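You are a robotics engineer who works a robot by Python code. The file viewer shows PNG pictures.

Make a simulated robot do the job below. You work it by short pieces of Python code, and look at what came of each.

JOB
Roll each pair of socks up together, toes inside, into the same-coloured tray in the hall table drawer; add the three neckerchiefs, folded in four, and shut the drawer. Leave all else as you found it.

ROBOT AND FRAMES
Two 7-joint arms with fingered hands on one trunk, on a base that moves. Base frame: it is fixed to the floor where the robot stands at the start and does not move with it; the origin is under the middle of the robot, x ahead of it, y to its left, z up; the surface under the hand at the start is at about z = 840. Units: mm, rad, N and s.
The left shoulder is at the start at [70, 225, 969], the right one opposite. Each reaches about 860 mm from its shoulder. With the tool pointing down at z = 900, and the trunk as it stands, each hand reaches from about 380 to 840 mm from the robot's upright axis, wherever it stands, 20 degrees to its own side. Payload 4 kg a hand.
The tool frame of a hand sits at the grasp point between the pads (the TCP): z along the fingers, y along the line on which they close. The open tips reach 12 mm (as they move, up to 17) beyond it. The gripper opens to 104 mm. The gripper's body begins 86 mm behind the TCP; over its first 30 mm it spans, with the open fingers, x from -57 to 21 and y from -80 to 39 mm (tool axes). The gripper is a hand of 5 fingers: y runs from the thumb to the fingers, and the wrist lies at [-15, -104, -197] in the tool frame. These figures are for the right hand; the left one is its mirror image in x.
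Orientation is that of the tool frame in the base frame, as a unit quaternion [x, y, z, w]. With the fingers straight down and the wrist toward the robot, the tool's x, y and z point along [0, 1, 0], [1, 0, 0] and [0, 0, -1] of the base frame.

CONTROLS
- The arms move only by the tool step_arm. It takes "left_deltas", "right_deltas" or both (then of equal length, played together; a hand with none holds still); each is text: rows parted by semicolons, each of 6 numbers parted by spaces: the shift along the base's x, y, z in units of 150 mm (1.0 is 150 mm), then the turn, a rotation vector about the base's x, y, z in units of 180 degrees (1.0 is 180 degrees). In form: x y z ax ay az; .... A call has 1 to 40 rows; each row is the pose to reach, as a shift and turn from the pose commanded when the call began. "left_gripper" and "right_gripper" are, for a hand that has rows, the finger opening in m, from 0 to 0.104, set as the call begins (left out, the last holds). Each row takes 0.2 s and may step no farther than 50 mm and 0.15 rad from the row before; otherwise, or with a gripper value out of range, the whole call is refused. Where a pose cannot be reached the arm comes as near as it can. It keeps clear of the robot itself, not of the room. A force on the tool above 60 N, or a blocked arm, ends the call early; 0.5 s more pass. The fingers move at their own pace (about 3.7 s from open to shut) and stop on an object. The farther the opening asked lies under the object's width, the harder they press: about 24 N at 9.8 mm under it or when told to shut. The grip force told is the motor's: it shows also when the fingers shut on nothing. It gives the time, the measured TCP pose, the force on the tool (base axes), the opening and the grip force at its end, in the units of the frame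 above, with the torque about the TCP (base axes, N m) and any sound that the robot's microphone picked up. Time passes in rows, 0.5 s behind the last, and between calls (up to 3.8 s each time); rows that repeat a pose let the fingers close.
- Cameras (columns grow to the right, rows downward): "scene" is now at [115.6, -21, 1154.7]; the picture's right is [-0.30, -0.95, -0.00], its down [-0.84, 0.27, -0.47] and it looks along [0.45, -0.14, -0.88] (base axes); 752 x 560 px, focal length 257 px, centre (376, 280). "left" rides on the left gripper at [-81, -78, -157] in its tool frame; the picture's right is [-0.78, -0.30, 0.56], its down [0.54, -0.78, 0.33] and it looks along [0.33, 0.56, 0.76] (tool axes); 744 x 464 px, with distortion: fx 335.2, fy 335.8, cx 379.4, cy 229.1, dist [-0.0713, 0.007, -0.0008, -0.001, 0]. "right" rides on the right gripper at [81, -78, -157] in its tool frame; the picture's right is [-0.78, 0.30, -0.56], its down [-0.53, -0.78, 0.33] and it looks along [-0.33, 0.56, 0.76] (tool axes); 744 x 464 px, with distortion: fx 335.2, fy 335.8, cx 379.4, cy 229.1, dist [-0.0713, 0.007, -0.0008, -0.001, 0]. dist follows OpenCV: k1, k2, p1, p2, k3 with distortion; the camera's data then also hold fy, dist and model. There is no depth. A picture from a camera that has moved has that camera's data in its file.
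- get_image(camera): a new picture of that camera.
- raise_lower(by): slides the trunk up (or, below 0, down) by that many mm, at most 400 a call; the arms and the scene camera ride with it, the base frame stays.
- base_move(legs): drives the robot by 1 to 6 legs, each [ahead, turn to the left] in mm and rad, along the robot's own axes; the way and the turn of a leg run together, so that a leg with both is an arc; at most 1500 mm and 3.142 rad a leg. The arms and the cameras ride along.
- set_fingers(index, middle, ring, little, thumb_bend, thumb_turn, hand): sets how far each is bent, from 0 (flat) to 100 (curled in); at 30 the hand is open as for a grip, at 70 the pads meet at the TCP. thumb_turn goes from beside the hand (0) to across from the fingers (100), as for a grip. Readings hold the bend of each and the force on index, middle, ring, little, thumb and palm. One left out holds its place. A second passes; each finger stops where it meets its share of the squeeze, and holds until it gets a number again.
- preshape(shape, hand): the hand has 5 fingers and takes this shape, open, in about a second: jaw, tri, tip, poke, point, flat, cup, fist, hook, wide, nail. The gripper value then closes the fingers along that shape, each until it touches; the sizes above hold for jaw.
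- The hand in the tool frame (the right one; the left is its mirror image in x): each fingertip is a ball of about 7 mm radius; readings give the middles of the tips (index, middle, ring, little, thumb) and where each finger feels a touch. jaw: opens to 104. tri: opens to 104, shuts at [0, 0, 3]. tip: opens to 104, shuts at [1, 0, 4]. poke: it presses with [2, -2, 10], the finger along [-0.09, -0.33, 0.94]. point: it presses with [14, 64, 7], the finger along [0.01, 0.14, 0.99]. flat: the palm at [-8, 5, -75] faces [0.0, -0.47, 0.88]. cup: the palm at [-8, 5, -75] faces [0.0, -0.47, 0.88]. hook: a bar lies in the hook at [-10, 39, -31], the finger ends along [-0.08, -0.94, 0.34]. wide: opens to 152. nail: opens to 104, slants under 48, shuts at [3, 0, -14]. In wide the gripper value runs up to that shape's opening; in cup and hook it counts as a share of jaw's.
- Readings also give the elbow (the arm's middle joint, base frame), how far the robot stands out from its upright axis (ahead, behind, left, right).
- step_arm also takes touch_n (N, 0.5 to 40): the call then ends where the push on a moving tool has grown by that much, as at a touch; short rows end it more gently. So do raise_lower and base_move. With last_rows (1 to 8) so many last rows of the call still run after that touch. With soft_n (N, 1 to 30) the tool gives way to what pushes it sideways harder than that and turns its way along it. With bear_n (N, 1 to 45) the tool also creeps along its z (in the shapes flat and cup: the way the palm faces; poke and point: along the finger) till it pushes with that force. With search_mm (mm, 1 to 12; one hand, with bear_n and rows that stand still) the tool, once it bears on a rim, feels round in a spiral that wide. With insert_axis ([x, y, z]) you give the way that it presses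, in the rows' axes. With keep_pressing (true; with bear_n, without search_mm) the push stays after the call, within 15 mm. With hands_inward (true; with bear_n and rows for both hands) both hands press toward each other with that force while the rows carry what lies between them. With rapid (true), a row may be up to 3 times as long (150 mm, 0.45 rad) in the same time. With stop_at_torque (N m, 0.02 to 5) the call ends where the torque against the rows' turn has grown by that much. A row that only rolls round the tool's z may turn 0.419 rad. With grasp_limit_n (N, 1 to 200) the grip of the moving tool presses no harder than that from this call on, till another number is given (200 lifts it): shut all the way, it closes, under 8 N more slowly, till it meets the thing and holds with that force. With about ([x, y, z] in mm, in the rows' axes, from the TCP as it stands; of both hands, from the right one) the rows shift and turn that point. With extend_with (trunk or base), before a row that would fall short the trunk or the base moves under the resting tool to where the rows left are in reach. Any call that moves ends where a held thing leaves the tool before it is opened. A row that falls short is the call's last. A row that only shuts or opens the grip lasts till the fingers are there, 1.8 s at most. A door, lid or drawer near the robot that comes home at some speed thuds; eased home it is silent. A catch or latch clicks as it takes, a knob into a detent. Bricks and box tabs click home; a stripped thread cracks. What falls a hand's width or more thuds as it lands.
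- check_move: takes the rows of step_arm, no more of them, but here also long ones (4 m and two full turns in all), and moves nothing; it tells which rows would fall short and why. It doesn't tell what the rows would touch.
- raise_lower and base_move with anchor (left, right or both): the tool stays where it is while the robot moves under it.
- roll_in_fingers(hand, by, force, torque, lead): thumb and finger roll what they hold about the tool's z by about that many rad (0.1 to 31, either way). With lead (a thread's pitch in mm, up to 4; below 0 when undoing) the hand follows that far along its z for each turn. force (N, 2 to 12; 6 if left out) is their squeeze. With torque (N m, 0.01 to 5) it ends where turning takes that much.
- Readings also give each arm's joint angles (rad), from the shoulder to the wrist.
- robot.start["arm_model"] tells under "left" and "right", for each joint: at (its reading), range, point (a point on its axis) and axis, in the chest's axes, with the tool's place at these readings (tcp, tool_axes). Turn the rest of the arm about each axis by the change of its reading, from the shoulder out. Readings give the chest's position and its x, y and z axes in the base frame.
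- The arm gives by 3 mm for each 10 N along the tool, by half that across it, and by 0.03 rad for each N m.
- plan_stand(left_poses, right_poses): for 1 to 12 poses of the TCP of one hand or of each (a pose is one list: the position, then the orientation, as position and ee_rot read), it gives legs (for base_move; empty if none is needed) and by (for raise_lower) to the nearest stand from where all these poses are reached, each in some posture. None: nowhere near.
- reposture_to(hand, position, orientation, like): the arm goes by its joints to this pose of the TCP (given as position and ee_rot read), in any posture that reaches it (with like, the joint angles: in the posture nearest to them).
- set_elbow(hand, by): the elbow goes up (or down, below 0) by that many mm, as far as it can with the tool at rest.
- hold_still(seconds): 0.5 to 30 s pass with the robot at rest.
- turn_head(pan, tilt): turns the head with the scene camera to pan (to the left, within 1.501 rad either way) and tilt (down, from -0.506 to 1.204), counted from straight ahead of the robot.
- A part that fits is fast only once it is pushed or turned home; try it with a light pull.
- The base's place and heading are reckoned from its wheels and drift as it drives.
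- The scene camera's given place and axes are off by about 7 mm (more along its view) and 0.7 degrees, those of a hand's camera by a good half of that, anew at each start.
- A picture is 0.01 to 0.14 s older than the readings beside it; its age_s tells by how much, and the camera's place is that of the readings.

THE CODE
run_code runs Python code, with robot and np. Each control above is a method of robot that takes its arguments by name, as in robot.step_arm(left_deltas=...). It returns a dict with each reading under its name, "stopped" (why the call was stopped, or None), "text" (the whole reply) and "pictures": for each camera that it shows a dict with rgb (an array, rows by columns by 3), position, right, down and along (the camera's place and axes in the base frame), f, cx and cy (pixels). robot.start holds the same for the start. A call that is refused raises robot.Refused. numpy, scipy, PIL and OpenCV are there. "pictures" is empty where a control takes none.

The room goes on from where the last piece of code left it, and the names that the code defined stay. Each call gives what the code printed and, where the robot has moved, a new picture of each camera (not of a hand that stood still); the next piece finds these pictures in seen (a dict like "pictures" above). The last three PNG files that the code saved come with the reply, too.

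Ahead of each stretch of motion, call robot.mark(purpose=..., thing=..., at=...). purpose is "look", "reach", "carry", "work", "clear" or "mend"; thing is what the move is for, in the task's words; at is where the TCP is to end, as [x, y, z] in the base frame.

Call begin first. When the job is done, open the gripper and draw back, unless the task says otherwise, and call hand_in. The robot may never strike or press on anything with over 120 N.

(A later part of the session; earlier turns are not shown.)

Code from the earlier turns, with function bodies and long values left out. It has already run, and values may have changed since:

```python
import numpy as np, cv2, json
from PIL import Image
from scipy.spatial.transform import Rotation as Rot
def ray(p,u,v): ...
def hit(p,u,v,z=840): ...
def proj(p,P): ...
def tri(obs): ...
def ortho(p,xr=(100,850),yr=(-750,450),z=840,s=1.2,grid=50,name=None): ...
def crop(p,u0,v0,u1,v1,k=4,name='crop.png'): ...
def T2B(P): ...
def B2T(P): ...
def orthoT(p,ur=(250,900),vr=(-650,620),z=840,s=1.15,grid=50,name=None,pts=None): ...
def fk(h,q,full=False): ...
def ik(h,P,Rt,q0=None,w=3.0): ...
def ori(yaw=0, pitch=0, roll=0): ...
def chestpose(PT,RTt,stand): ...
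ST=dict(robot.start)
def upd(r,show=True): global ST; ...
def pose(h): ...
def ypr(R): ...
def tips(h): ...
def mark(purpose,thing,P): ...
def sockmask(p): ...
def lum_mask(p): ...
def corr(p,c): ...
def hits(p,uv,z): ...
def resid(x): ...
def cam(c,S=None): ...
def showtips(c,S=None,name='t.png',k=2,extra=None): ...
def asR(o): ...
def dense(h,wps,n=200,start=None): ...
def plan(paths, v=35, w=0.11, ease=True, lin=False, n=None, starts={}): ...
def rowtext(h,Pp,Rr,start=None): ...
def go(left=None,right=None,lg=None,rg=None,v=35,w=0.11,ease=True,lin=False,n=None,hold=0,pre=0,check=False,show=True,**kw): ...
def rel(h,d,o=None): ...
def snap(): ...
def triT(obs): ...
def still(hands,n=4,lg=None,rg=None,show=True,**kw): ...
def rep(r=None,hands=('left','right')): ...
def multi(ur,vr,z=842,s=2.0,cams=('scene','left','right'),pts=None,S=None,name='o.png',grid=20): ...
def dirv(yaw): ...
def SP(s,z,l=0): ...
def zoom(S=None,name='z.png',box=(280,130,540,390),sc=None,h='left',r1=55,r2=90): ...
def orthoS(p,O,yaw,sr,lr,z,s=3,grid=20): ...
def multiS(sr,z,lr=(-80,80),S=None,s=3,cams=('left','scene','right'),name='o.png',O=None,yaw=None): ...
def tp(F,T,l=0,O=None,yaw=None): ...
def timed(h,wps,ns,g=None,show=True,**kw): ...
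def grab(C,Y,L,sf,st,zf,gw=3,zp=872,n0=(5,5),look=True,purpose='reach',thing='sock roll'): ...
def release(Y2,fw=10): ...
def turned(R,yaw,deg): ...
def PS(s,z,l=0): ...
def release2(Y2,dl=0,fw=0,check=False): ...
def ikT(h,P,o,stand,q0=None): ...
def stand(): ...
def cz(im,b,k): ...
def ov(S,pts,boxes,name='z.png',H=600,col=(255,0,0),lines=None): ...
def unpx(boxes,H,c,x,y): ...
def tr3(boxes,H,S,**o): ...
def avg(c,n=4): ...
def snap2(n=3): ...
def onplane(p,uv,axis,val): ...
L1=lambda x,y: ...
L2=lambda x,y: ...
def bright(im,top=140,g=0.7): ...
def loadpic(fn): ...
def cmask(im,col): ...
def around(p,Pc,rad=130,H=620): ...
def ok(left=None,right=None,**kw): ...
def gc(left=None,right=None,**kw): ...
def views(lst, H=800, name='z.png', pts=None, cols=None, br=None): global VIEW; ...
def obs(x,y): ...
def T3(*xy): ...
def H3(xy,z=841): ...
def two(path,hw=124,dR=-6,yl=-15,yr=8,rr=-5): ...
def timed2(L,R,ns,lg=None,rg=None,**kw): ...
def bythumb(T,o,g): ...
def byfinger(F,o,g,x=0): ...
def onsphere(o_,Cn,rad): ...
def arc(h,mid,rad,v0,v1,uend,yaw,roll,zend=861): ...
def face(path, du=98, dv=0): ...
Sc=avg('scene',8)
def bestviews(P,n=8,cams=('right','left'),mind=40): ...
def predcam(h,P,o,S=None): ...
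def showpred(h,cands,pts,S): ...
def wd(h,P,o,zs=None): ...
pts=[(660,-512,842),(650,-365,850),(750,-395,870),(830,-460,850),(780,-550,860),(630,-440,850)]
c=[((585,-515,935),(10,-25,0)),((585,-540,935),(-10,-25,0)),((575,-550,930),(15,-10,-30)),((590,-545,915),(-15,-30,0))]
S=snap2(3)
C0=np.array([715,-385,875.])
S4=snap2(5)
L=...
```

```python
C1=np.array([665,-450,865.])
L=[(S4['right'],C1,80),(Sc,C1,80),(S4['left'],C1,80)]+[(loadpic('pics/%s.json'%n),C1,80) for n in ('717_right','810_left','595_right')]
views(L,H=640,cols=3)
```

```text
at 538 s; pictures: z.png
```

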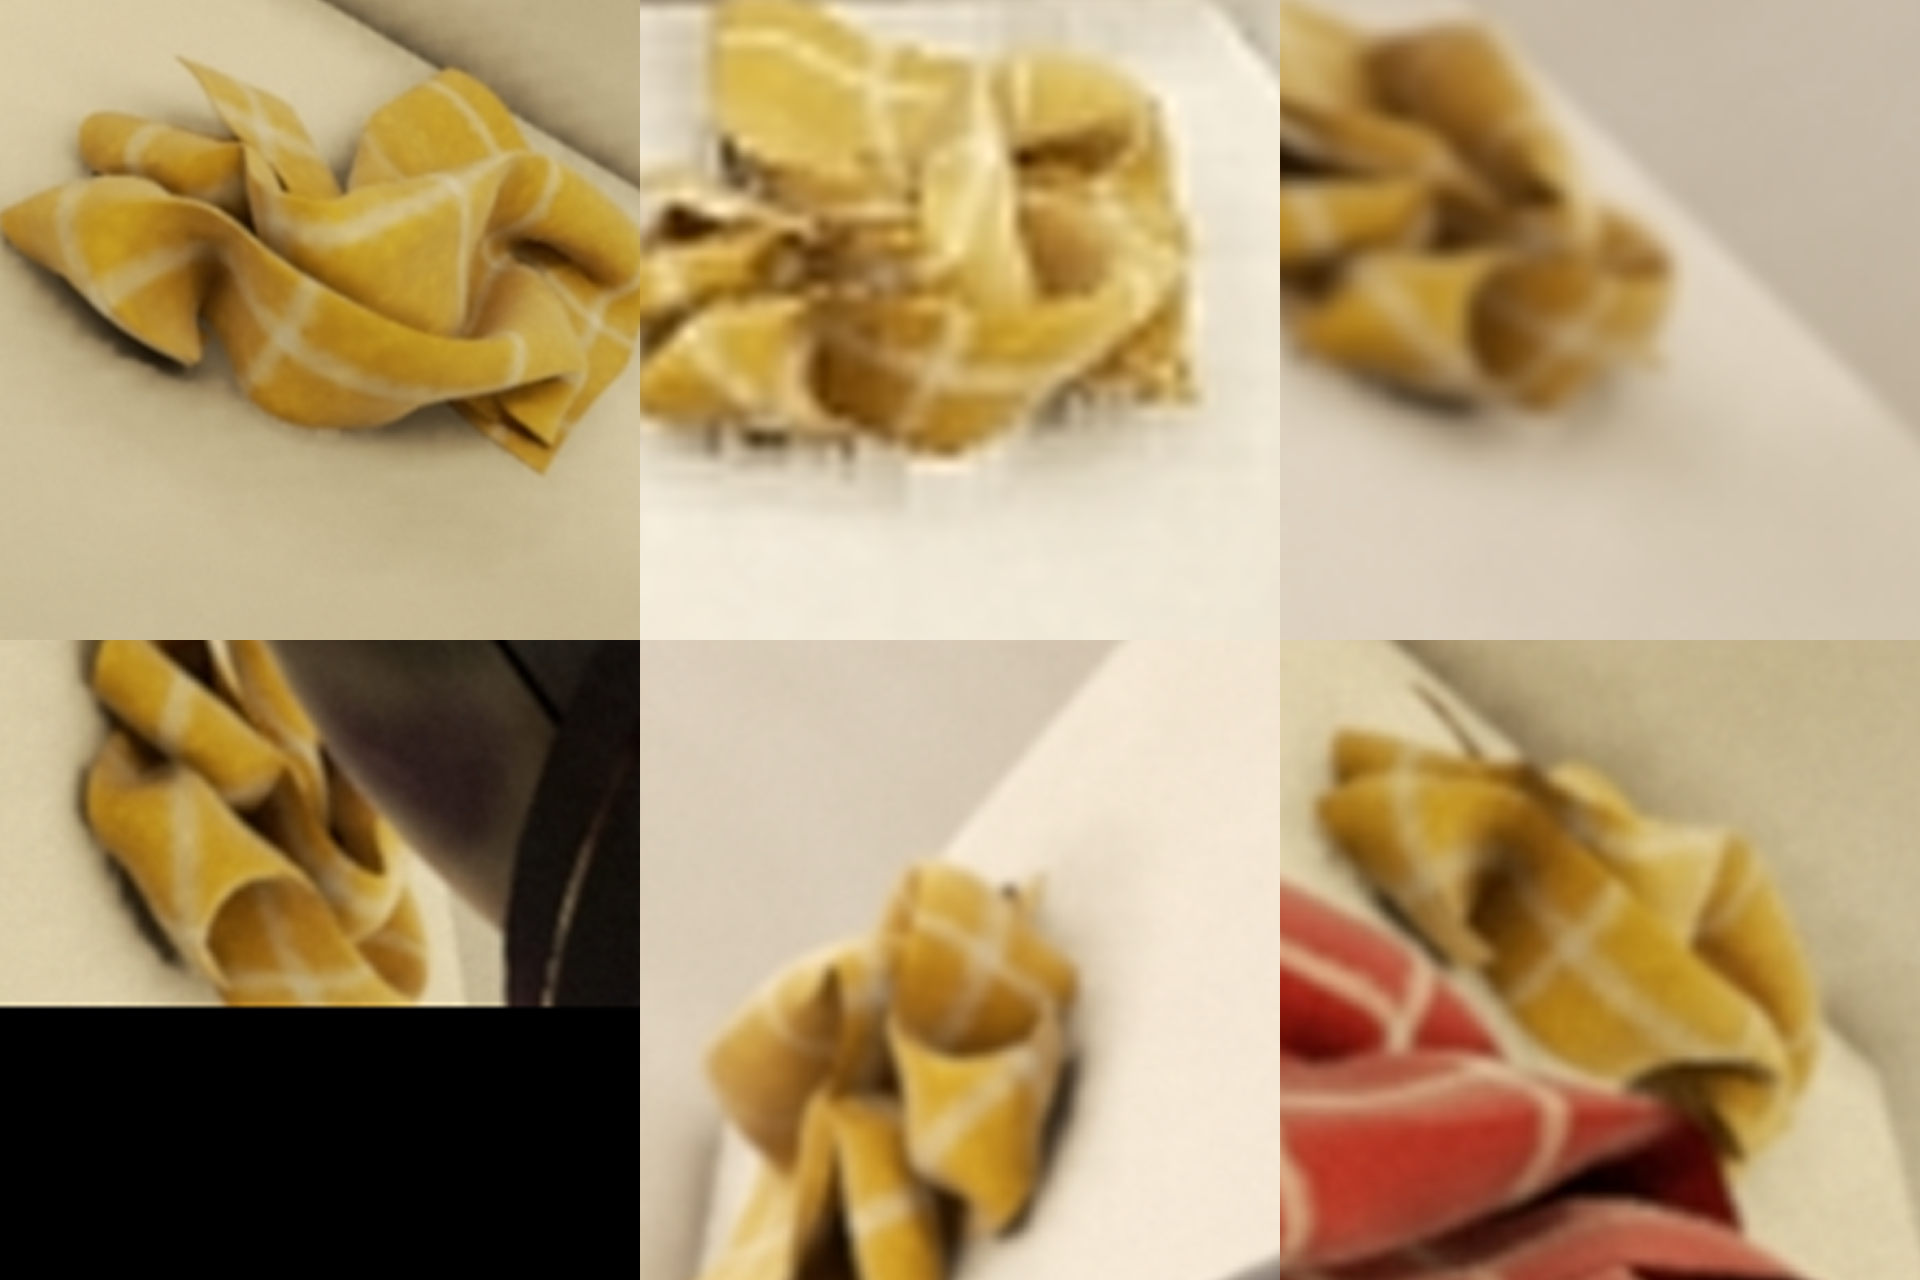

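```python
print('cross',T3((287,340),(1570,335),(985,955),(1575,948),(295,985)))
print('cross2',T3((287,340),(940,378)))
print('top',T3((315,288),(1615,890),(915,915)))
print('low',T3((252,392),(1515,1003),(1055,1005)))
print('C',T3((545,472),(1662,365),(1042,875)),H3((545,472),842))
print('B',H3((555,442),846),H3((500,405),846),H3((580,375),855))
print('A',T3((178,56),(1413,683)), T3((178,56),(1413,683),(1305,70)) )
print('ridge far',T3((530,152),(1735,835)))
```

```text
cross (array([ 658.7, -443. ,  862.1]), array([2.8, 5.5, 2.9, 3. , 2.6]))
cross2 (array([ 660.3, -446.2,  854.6]), array([2.9, 2.9]))
top (array([ 655.9, -442. ,  882. ]), array([2.8, 3.2, 0.6]))
low (array([ 656.1, -441.3,  843.7]), array([3.4, 3.1, 0.5]))
C (array([ 680.4, -530.5,  835.1]), array([1.2, 5. , 4.4])) [ 671.5 -527.2  842. ]
B [ 681.3 -527.3  846. ] [ 686.1 -507.7  846. ] [ 705.5 -528.7  855. ]
A (array([ 741.9, -383.6,  865.8]), array([1.6, 1.6])) (array([ 735.5, -384.9,  874.3]), array([ 4.9,  6.8, 10.5]))
ridge far (array([ 756.8, -482.3,  889.9]), array([2.3, 2.3]))
at 538 s; pictures: none, as the robot has not moved
```

```python
oR=(-14,-33,0);G=np.array([659,-447,867.])
print(wd('right',G,oR))
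mark('reach','yellow neckerchief',G)
r=gc(right=[((638,-470,915),(-13,-31,0)),((656,-447,890),oR),(G,oR)],v=22,w=0.1)
print(tips('right').round())
S=snap2(2)
views([(S[c],(660,-447,865),70) for c in ('scene','left','right')],H=660,br=230)
```

```text
632
t 540.8 stopped: None {}
  right P [ 659.2 -446.9  867.1] ypr [-13.9 -33.1  -0.1] F [-2.3  0.1 -1. ] w 28.5 gf 5.6 ff [0.0, 0.0, 0.0, 0.1, 0.0, 0.0] q [ 1.21  0.53 -1.43  0.46  0.27 -0.17  1.25]
  rows 9 wall 4s
[[ 680. -446.  875.]
 [ 675. -462.  875.]
 [ 670. -479.  878.]
 [ 660. -490.  890.]
 [ 644. -443.  853.]]
at 541 s; pictures: scene, right, z.png
```

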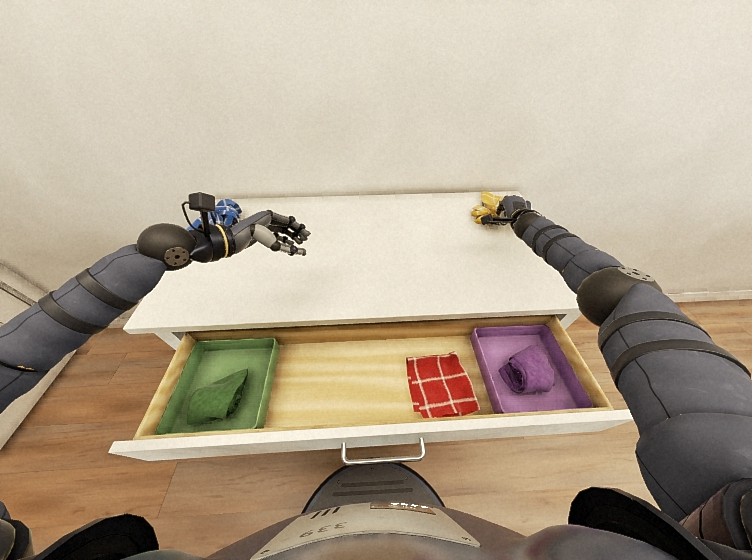

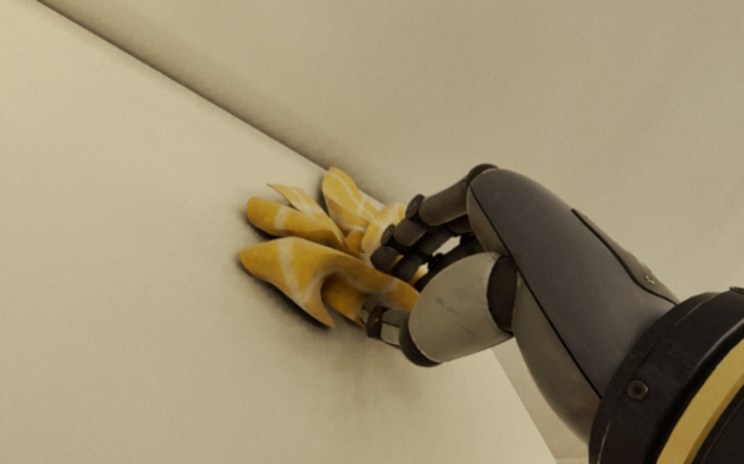

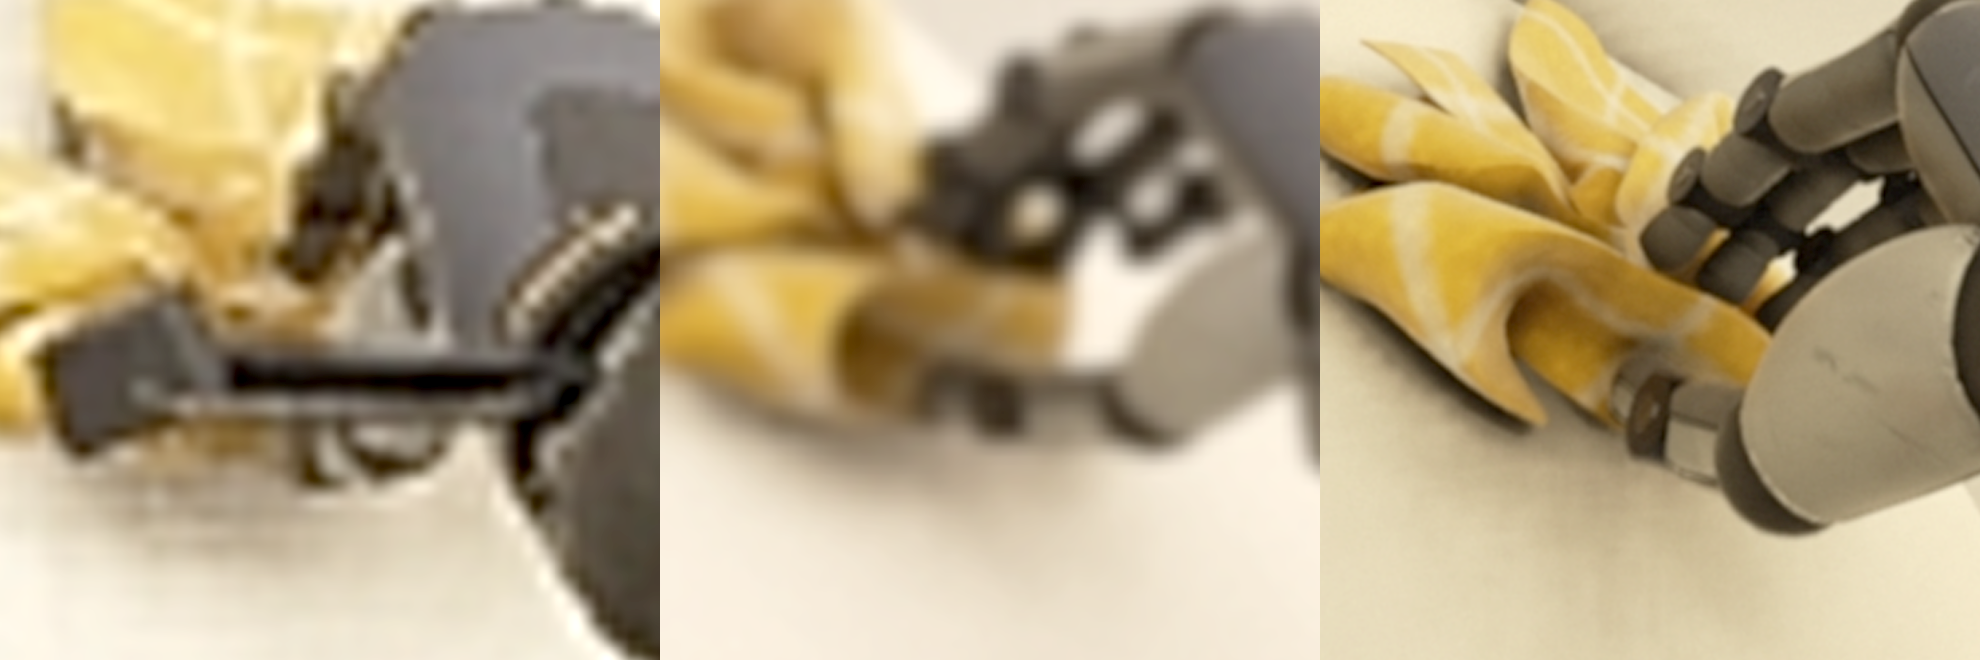

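```python
r=still(['right'],n=6,rg=0)
top=(470,-70,1215)
mark('carry','yellow neckerchief',top)
r=gc(right=[((652,-440,905),(-14,-34,0)),((610,-370,1030),(-10,-38,0)),((525,-200,1160),(-3,-44,0)),(top,(3,-48,0))],v=30,w=0.1)
S=snap2(2)
views([(S[c],(470,-70,1080),200) for c in ('scene','left','right')],H=660,br=230)
```

```text
t 543.3 stopped: None {'left_mean force': [-3.04, -0.02, 1.74], 'right_mean force': [-2.01, 0.6, -0.97]}
  right P [ 659.2 -447.1  867.2] ypr [-13.9 -33.1  -0.1] F [-2.2 -0.1 -0.9] w 5.1 gf 24.2 ff [0.0, 0.0, 0.0, 0.1, 0.0, 0.0] q [ 1.21  0.53 -1.43  0.46  0.26 -0.17  1.25]
  wall 9s
t 548.2 stopped: None {}
  right P [ 469.   -70.  1215.3] ypr [  2.5 -47.9   0.2] F [-2.6 -0.9 -2.5] w 5.1 gf 23.7 ff [0.0, 0.0, 0.0, 0.0, 0.0, 0.0] q [ 1.66  0.59 -1.34  1.95  0.32 -1.37  1.32]
  rows 21 wall 22s
at 549 s; pictures: scene, right, z.png
```

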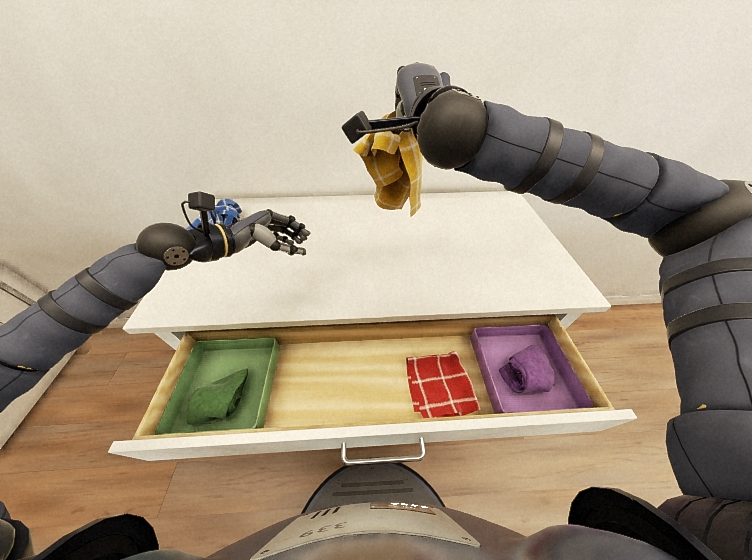

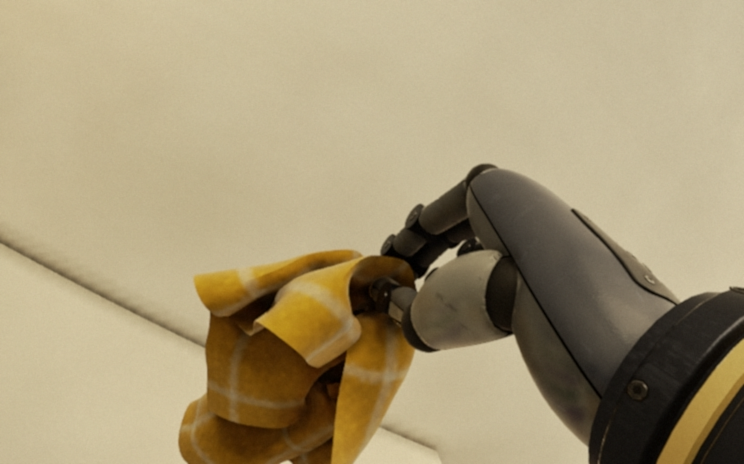

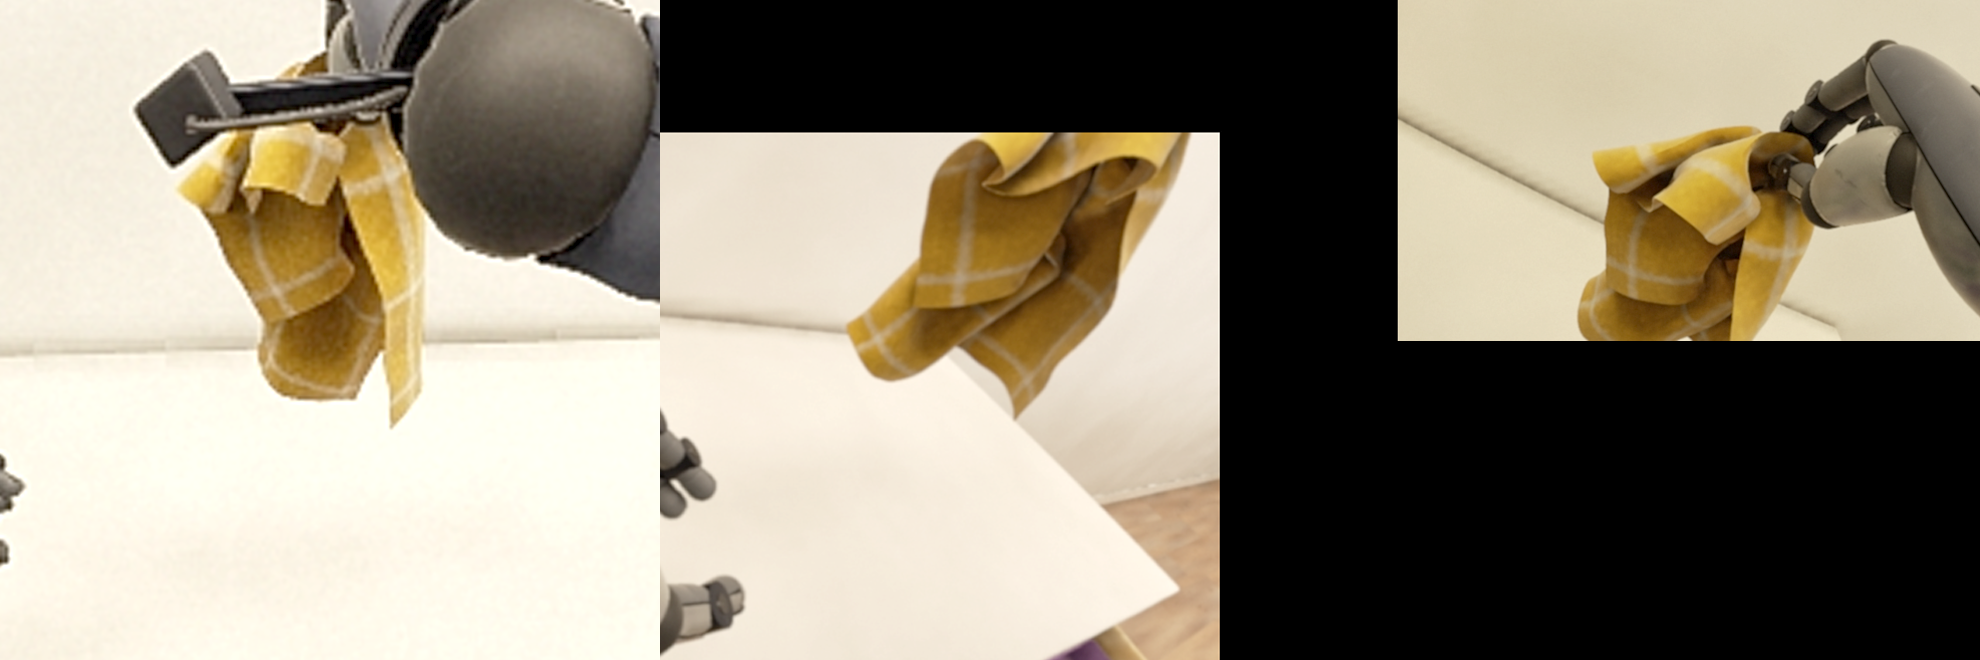

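```python
print('c1',T3((265,321),(915,306),(1605,291)))
print('cross',T3((277,290),(959,281),(1632,274)))
print('c2',T3((392,428),(1017,418)))
S=snap2(4)
views([(S[c],(490,-30,1110),90) for c in ('scene','left','right')],H=660,br=200)
```

```text
c1 (array([ 498. ,  -34. , 1071.6]), array([1.7, 3.5, 4.5]))
cross (array([ 487.6,  -40.8, 1098. ]), array([2.2, 1.2, 2.6]))
c2 (array([ 434.2, -107.5, 1035.8]), array([2.1, 2.1]))
at 550 s; pictures: z.png
```

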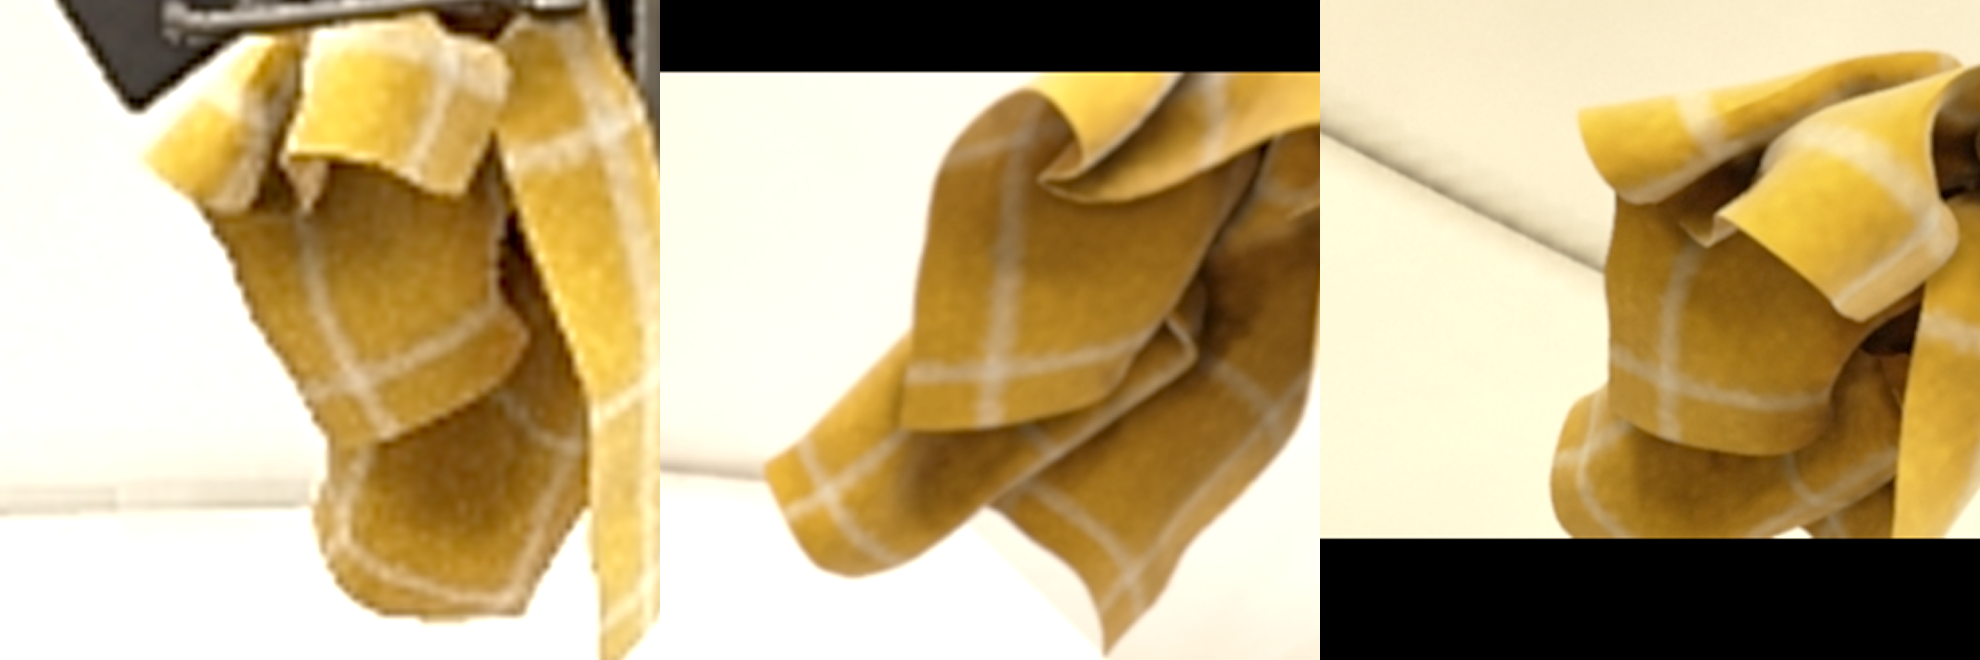

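```python
A=T3((330,450),(902,427),(1610,412));print('tip',A)
X=T3((352,388),(993,372),(1668,385));print('cross',X)
H1=T3((305,400),(907,375),(1610,358));print('hemL',H1)
H2=T3((385,438),(988,428),(1670,440));print('hemB',H2)
E=T3((490,312),(1135,340),(1825,400));print('lineR',E)
U=T3((302,215),(1015,215),(1688,255));print('up',U)
U2=T3((205,205),(930,200),(1617,195));print('hem up',U2)
Pts=np.array([a[0] for a in (A,X,H1,H2,E,U)]);c=Pts.mean(0);print(np.linalg.svd(Pts-c)[2][2].round(2))
```

```text
tip (array([ 499.3,  -33. , 1071.4]), array([2.8, 2. , 2.9]))
cross (array([ 486.5,  -39. , 1098.1]), array([4.2, 1.9, 3.7]))
hemL (array([ 501.8,  -25. , 1086.2]), array([2.6, 2.2, 1.9]))
hemB (array([ 484.2,  -48.5, 1083.3]), array([3.8, 1. , 3.7]))
lineR (array([ 478.1,  -75.6, 1121.2]), array([4. , 0.9, 4.6]))
up (array([ 496.7,  -24.5, 1136.3]), array([2.3, 2.4, 4.6]))
hem up (array([5.0590e+02, 1.0000e-01, 1.1345e+03]), array([3.7, 1. , 3.1]))
[-0.91  0.41 -0.04]
at 550 s; pictures: none, as the robot has not moved
```

```python
def hs(h,G,o,back=55):
    z=ori(*o)[:,2];return np.array(G,float)-z*back
PRt,RRt=pose('right')
def rotabout(P,C,deg): return C+Rot.from_euler('z',deg,degrees=True).apply(np.array(P,float)-C)
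Gp=np.array([488,-36,1102.])
q0=ST['left_joint angles'];st=stand()
for turn in (0,20,35,50):
    for roll in (-95,-105,-115):
        G=rotabout(Gp,PRt,turn);o=(-24+turn,0,roll)
        q,e,er,_=ikT('left',G,o,st,q0)
        print(turn,roll,G.round(),np.round(q,2),round(e,1),round(er,2),wd('left',G,o))
print([j['range'] for j in (robot.start['arm_model']['left']['joints'] if 'joints' in robot.start['arm_model']['left'] else [])])
```

```text
0 -95 [ 488.  -36. 1102.] [ 0.97  0.11 -0.39  0.97  1.89 -1.08  0.35] 0.0 0.0 586
0 -105 [ 488.  -36. 1102.] [ 0.92  0.05 -0.31  0.94  1.97 -1.07  0.33] 0.0 0.0 589
0 -115 [ 488.  -36. 1102.] [ 0.87 -0.   -0.25  0.91  2.05 -1.06  0.3 ] 0.0 0.0 593
20 -95 [ 475.  -32. 1102.] [ 0.84  0.36 -0.68  1.47  1.66 -0.47  0.81] 0.0 0.0 502
20 -105 [ 475.  -32. 1102.] [ 1.29  0.56 -1.54  1.43  1.11  0.37  1.98] 0.0 0.0 509
20 -115 [ 475.  -32. 1102.] [ 1.19  0.5  -1.47  1.38  1.13  0.49  1.98] 0.0 0.0 519
35 -95 [ 465.  -31. 1102.] [ 0.66  0.27 -0.56  1.72  0.71 -0.47  1.56] 0.0 0.0 449
35 -105 [ 465.  -31. 1102.] [ 0.6   0.23 -0.55  1.67  0.8  -0.28  1.49] 0.0 0.0 460
35 -115 [ 465.  -31. 1102.] [ 0.59  0.21 -0.61  1.6   1.15 -0.05  1.23] 0.0 0.0 476
50 -95 [ 455.  -34. 1102.] [ 0.53  0.1  -0.52  1.87  0.03 -0.64  1.93] 0.0 0.0 414
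50 -105 [ 455.  -34. 1102.] [ 0.44  0.03 -0.47  1.8  -0.04 -0.42  1.99] 0.0 0.0 429
50 -115 [ 455.  -34. 1102.] [ 0.38 -0.08 -0.41  1.72 -0.06 -0.18  1.98] 0.0 0.0 449
[]
at 550 s; pictures: none, as the robot has not moved
```

```python
oL=(-24,0,-105);G=np.array([488,-36,1102.])
mark('reach','yellow neckerchief',G)
r=gc(left=[((470,85,1060),(-13,-2,-82)),(hs('left',G,oL,58),oL)],v=32,w=0.12)
S=snap2(3)
views([(S[c],(490,-30,1100),90) for c in ('scene','left','right')],H=660,br=200,pts=[G])
```

```text
t 552.0 stopped: None {}
  left P [ 510.7   16.  1087.1] ypr [-2.400e+01  1.000e-01 -1.049e+02] F [-1.4 -1.1  1.4] w 31.2 gf 0.1 ff [0.0, 0.1, 0.0, 0.0, 0.0, 0.0] q [ 1.03  0.18 -0.51  0.73  2.28 -1.13  0.16]
  rows 10 wall 15s
at 552 s; pictures: scene, left, z.png
```

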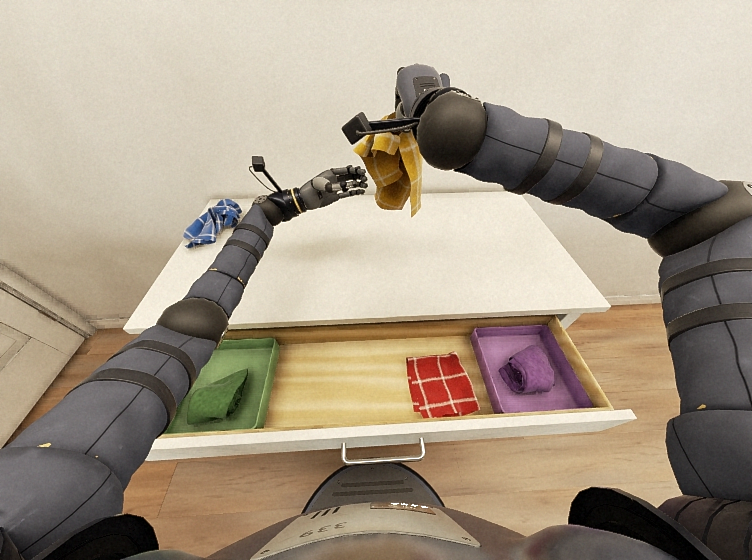

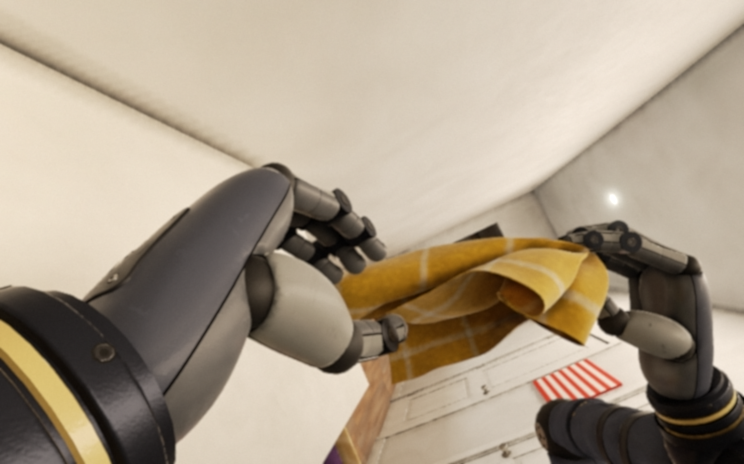

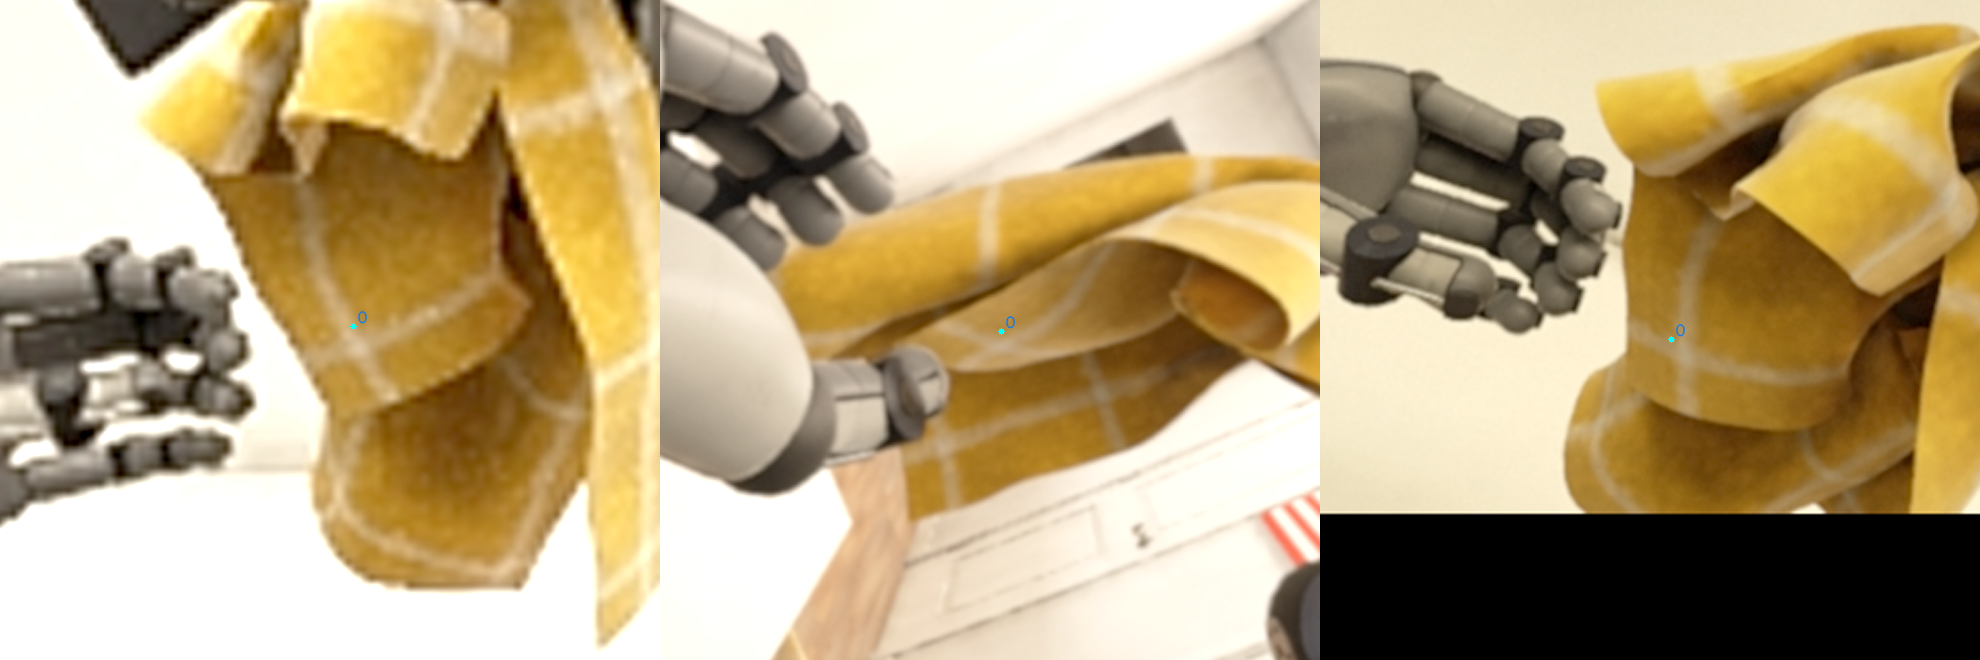

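```python
print(T3((352,357),(985,350),(1688,360)))
G=np.array([489,-36,1105.])
r=go(left=[(G,oL)],v=22)
S=snap2(3)
views([(S[c],(490,-35,1100),70) for c in ('scene','left','right')],H=660,br=200,pts=[G])
```

```text
(array([ 485.4,  -39.4, 1096.4]), array([4. , 1.3, 4.9]))
t 553.6 stopped: None {}
  left P [ 488.6  -36.6 1104.8] ypr [ -24.     0.2 -104.7] F [-1.4 -1.4  1.7] w 31.2 gf 0.1 ff [0.0, 0.0, 0.0, 0.1, 0.0, 0.1] q [ 0.98  0.17 -0.58  0.94  2.26 -0.95  0.25]
  rows 5 wall 7s
at 554 s; pictures: scene, left, z.png
```

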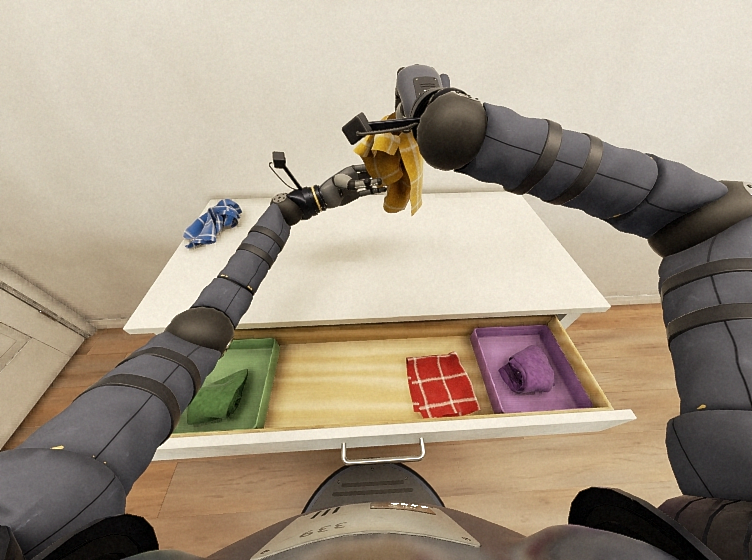

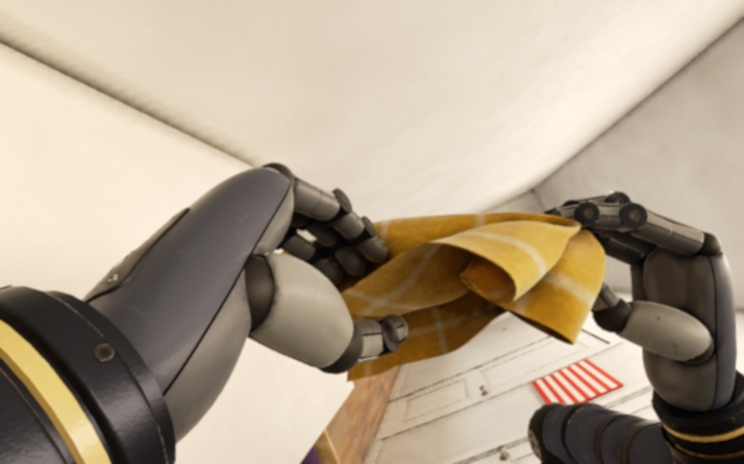

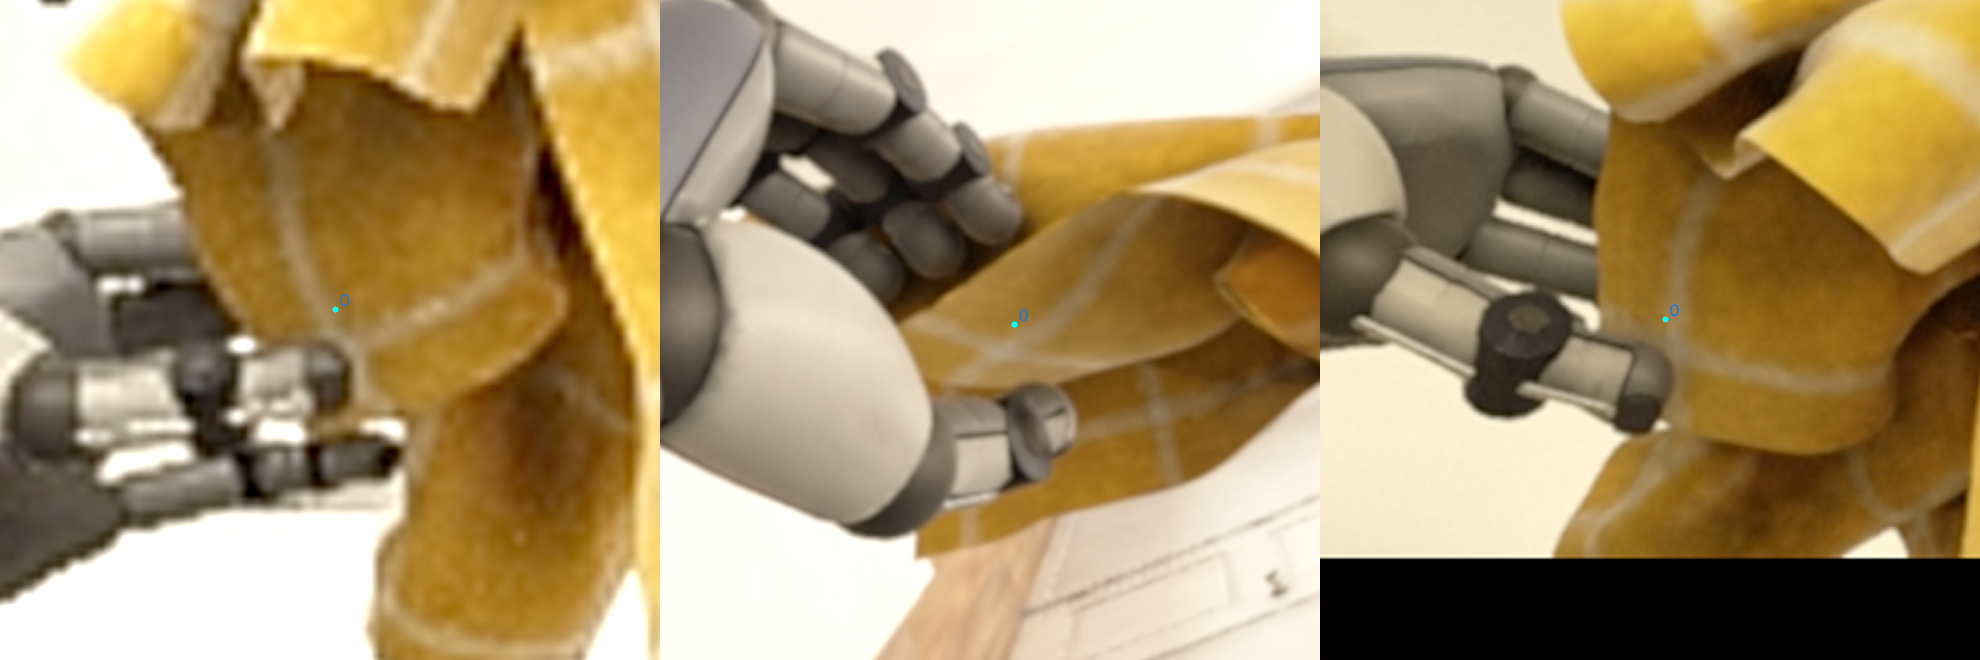

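```python
r=still(['left'],n=6,lg=0)
print(tips('left').round(1))
S=snap2(2)
views([(S[c],(490,-35,1100),70) for c in ('scene','left','right')],H=660,br=200)
```

```text
t 556.8 stopped: None {'left_mean force': [-2.01, -0.91, 1.82], 'right_mean force': [-2.44, -0.56, -3.36]}
  left P [ 489.1  -36.3 1105. ] ypr [-2.390e+01  1.000e-01 -1.047e+02] F [-1.7 -1.4  1.8] w 0.0 gf 24.0 ff [0.0, 0.1, 0.1, 0.0, 0.0, 0.0] q [ 0.98  0.17 -0.58  0.94  2.26 -0.95  0.25]
  wall 19s
[[ 491.7  -41.2 1113.4]
 [ 489.4  -44.7 1094.6]
 [ 487.2  -43.8 1078.9]
 [ 490.3  -36.7 1059.8]
 [ 484.8  -38.2 1105.8]]
at 557 s; pictures: scene, left, z.png
```

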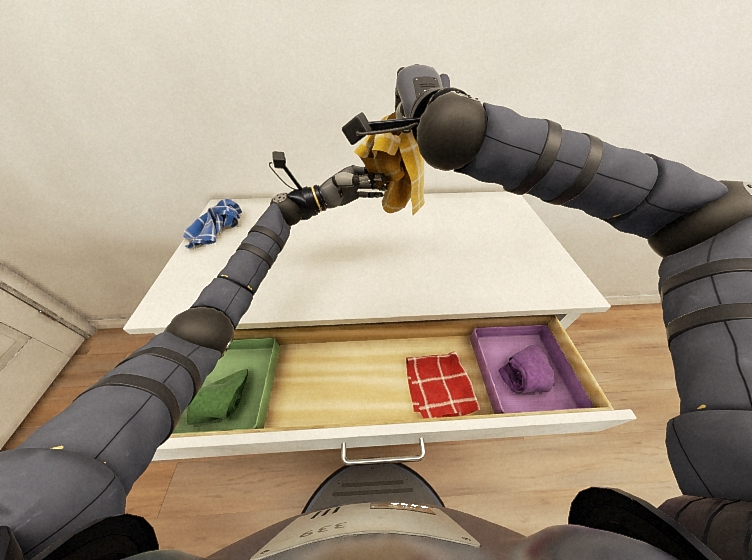

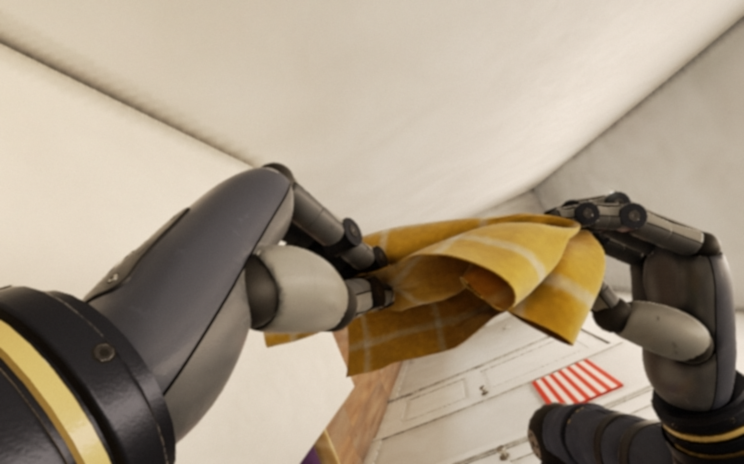

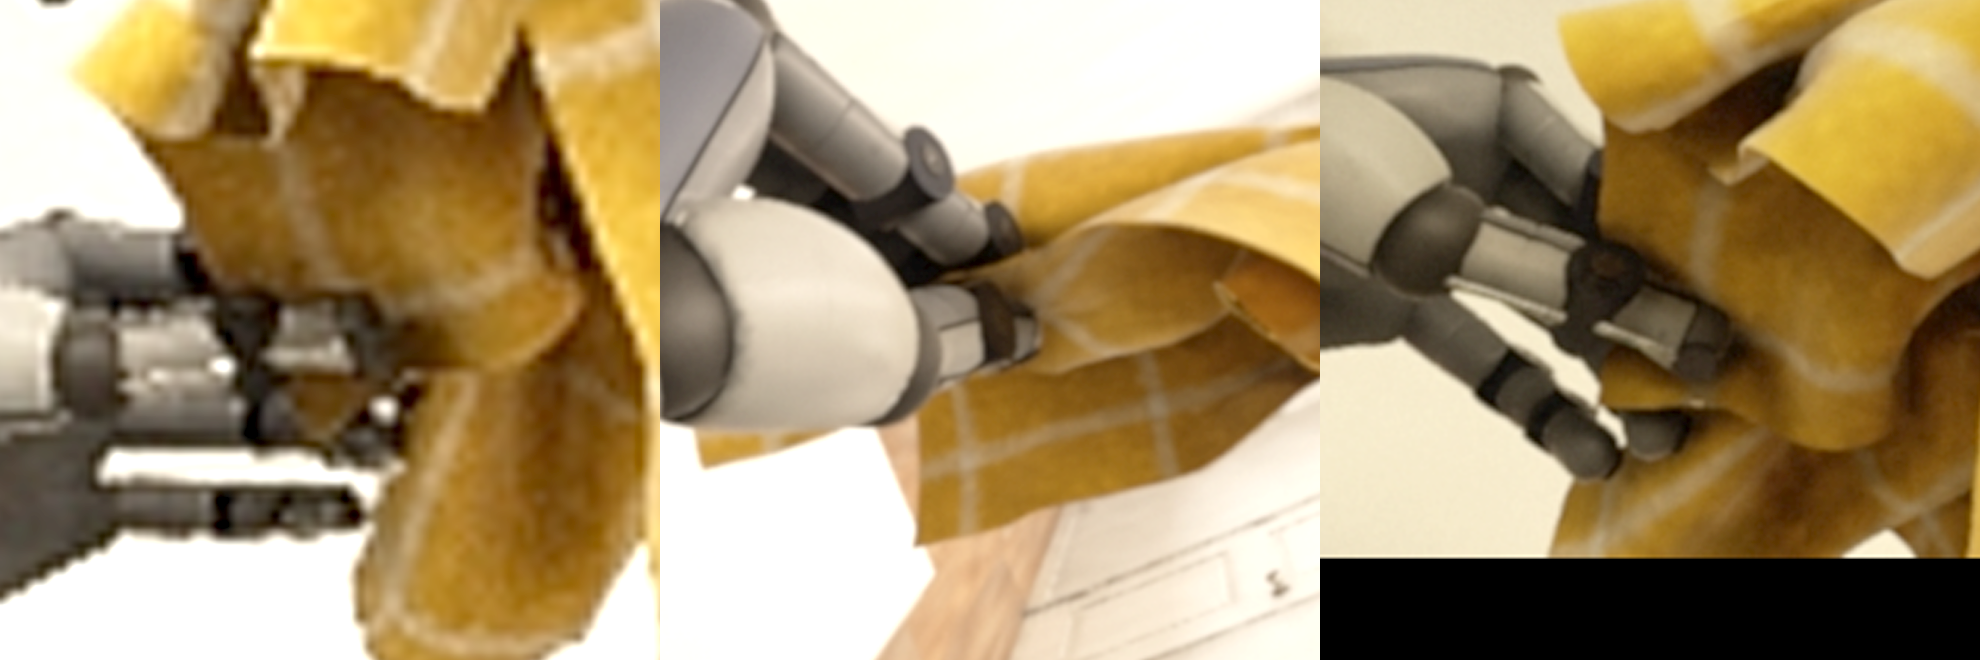

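```python
topL=(465,55,1265);oT=(-3,-50,0)
mark('work','yellow neckerchief',topL)
L1=[((482,5,1125),(-20,-8,-82)),((472,45,1175),(-13,-22,-48))]
R1=[((468,-74,1185),(3,-42,4)),((465,-72,1145),(3,-34,10))]
r=gc(left=L1,right=R1,v=24,w=0.12)
L2=[((469,52,1205),(-10,-30,-33)),(topL,oT)]
R2=[((458,-82,1140),(3,-30,14)),((415,-150,1095),(2,-18,34)),((395,-150,1020),(0,-5,55))]
r=gc(left=L2,right=R2,v=24,w=0.11,rg=34,pre=2)
S=snap2(2)
views([(S[c],(465,40,1070),230) for c in ('scene','left','right')],H=660,br=230)
```

```text
t 559.4 stopped: None {}
  left P [ 471.6   45.4 1175.5] ypr [-13.3 -22.1 -47.9] F [-2.4 -0.  -0.3] w 0.0 gf 24.0 ff [0.0, 0.0, 0.1, 0.0, 0.0, 0.0] q [ 1.32  0.65 -0.93  1.58  1.47 -0.75  0.68]
  right P [ 465.   -71.5 1145.2] ypr [  3.  -34.    9.9] F [-2.8 -0.7  1.3] w 4.7 gf 23.8 ff [0.0, 0.0, 0.0, 0.0, 0.0, 0.1] q [ 1.56  0.67 -1.3   1.93  0.55 -1.2   1.3 ]
  rows 11 wall 15s
Traceback (most recent call last):
  File "code111", line 9, in gc
    if not ok(left,right,**kw): raise RuntimeError('not in reach')
           ~~^^^^^^^^^^^^^^^^^
  File "code111", line 4, in ok
    with contextlib.redirect_stdout(io.StringIO()): r=go(left=left,right=right,check=True,**k)
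                                                      ~~^^^^^^^^^^^^^^^^^^^^^^^^^^^^^^^^^^^^^^
  File "code7", line 37, in go
    out=plan(paths,v,w,ease,lin,n);args={}
  File "code7", line 15, in plan
    seg=np.max([np.maximum(np.linalg.norm(np.diff(P,axis=0),axis=1)/v,(R[1:]*R[:-1].inv()).magnitude()/w) for P,R in D.values()],0)+1e-3
        ~~~~~~^^^^^^^^^^^^^^^^^^^^^^^^^^^^^^^^^^^^^^^^^^^^^^^^^^^^^^^^^^^^^^^^^^^^^^^^^^^^^^^^^^^^^^^^^^^^^^^^^^^^^^^^^^^^^^^^^^^^^
ValueError: setting an array element with a sequence. The requested array has an inhomogeneous shape after 1 dimensions. The detected shape was (2,) + inhomogeneous part.
at 559 s; pictures: scene, right, left
```

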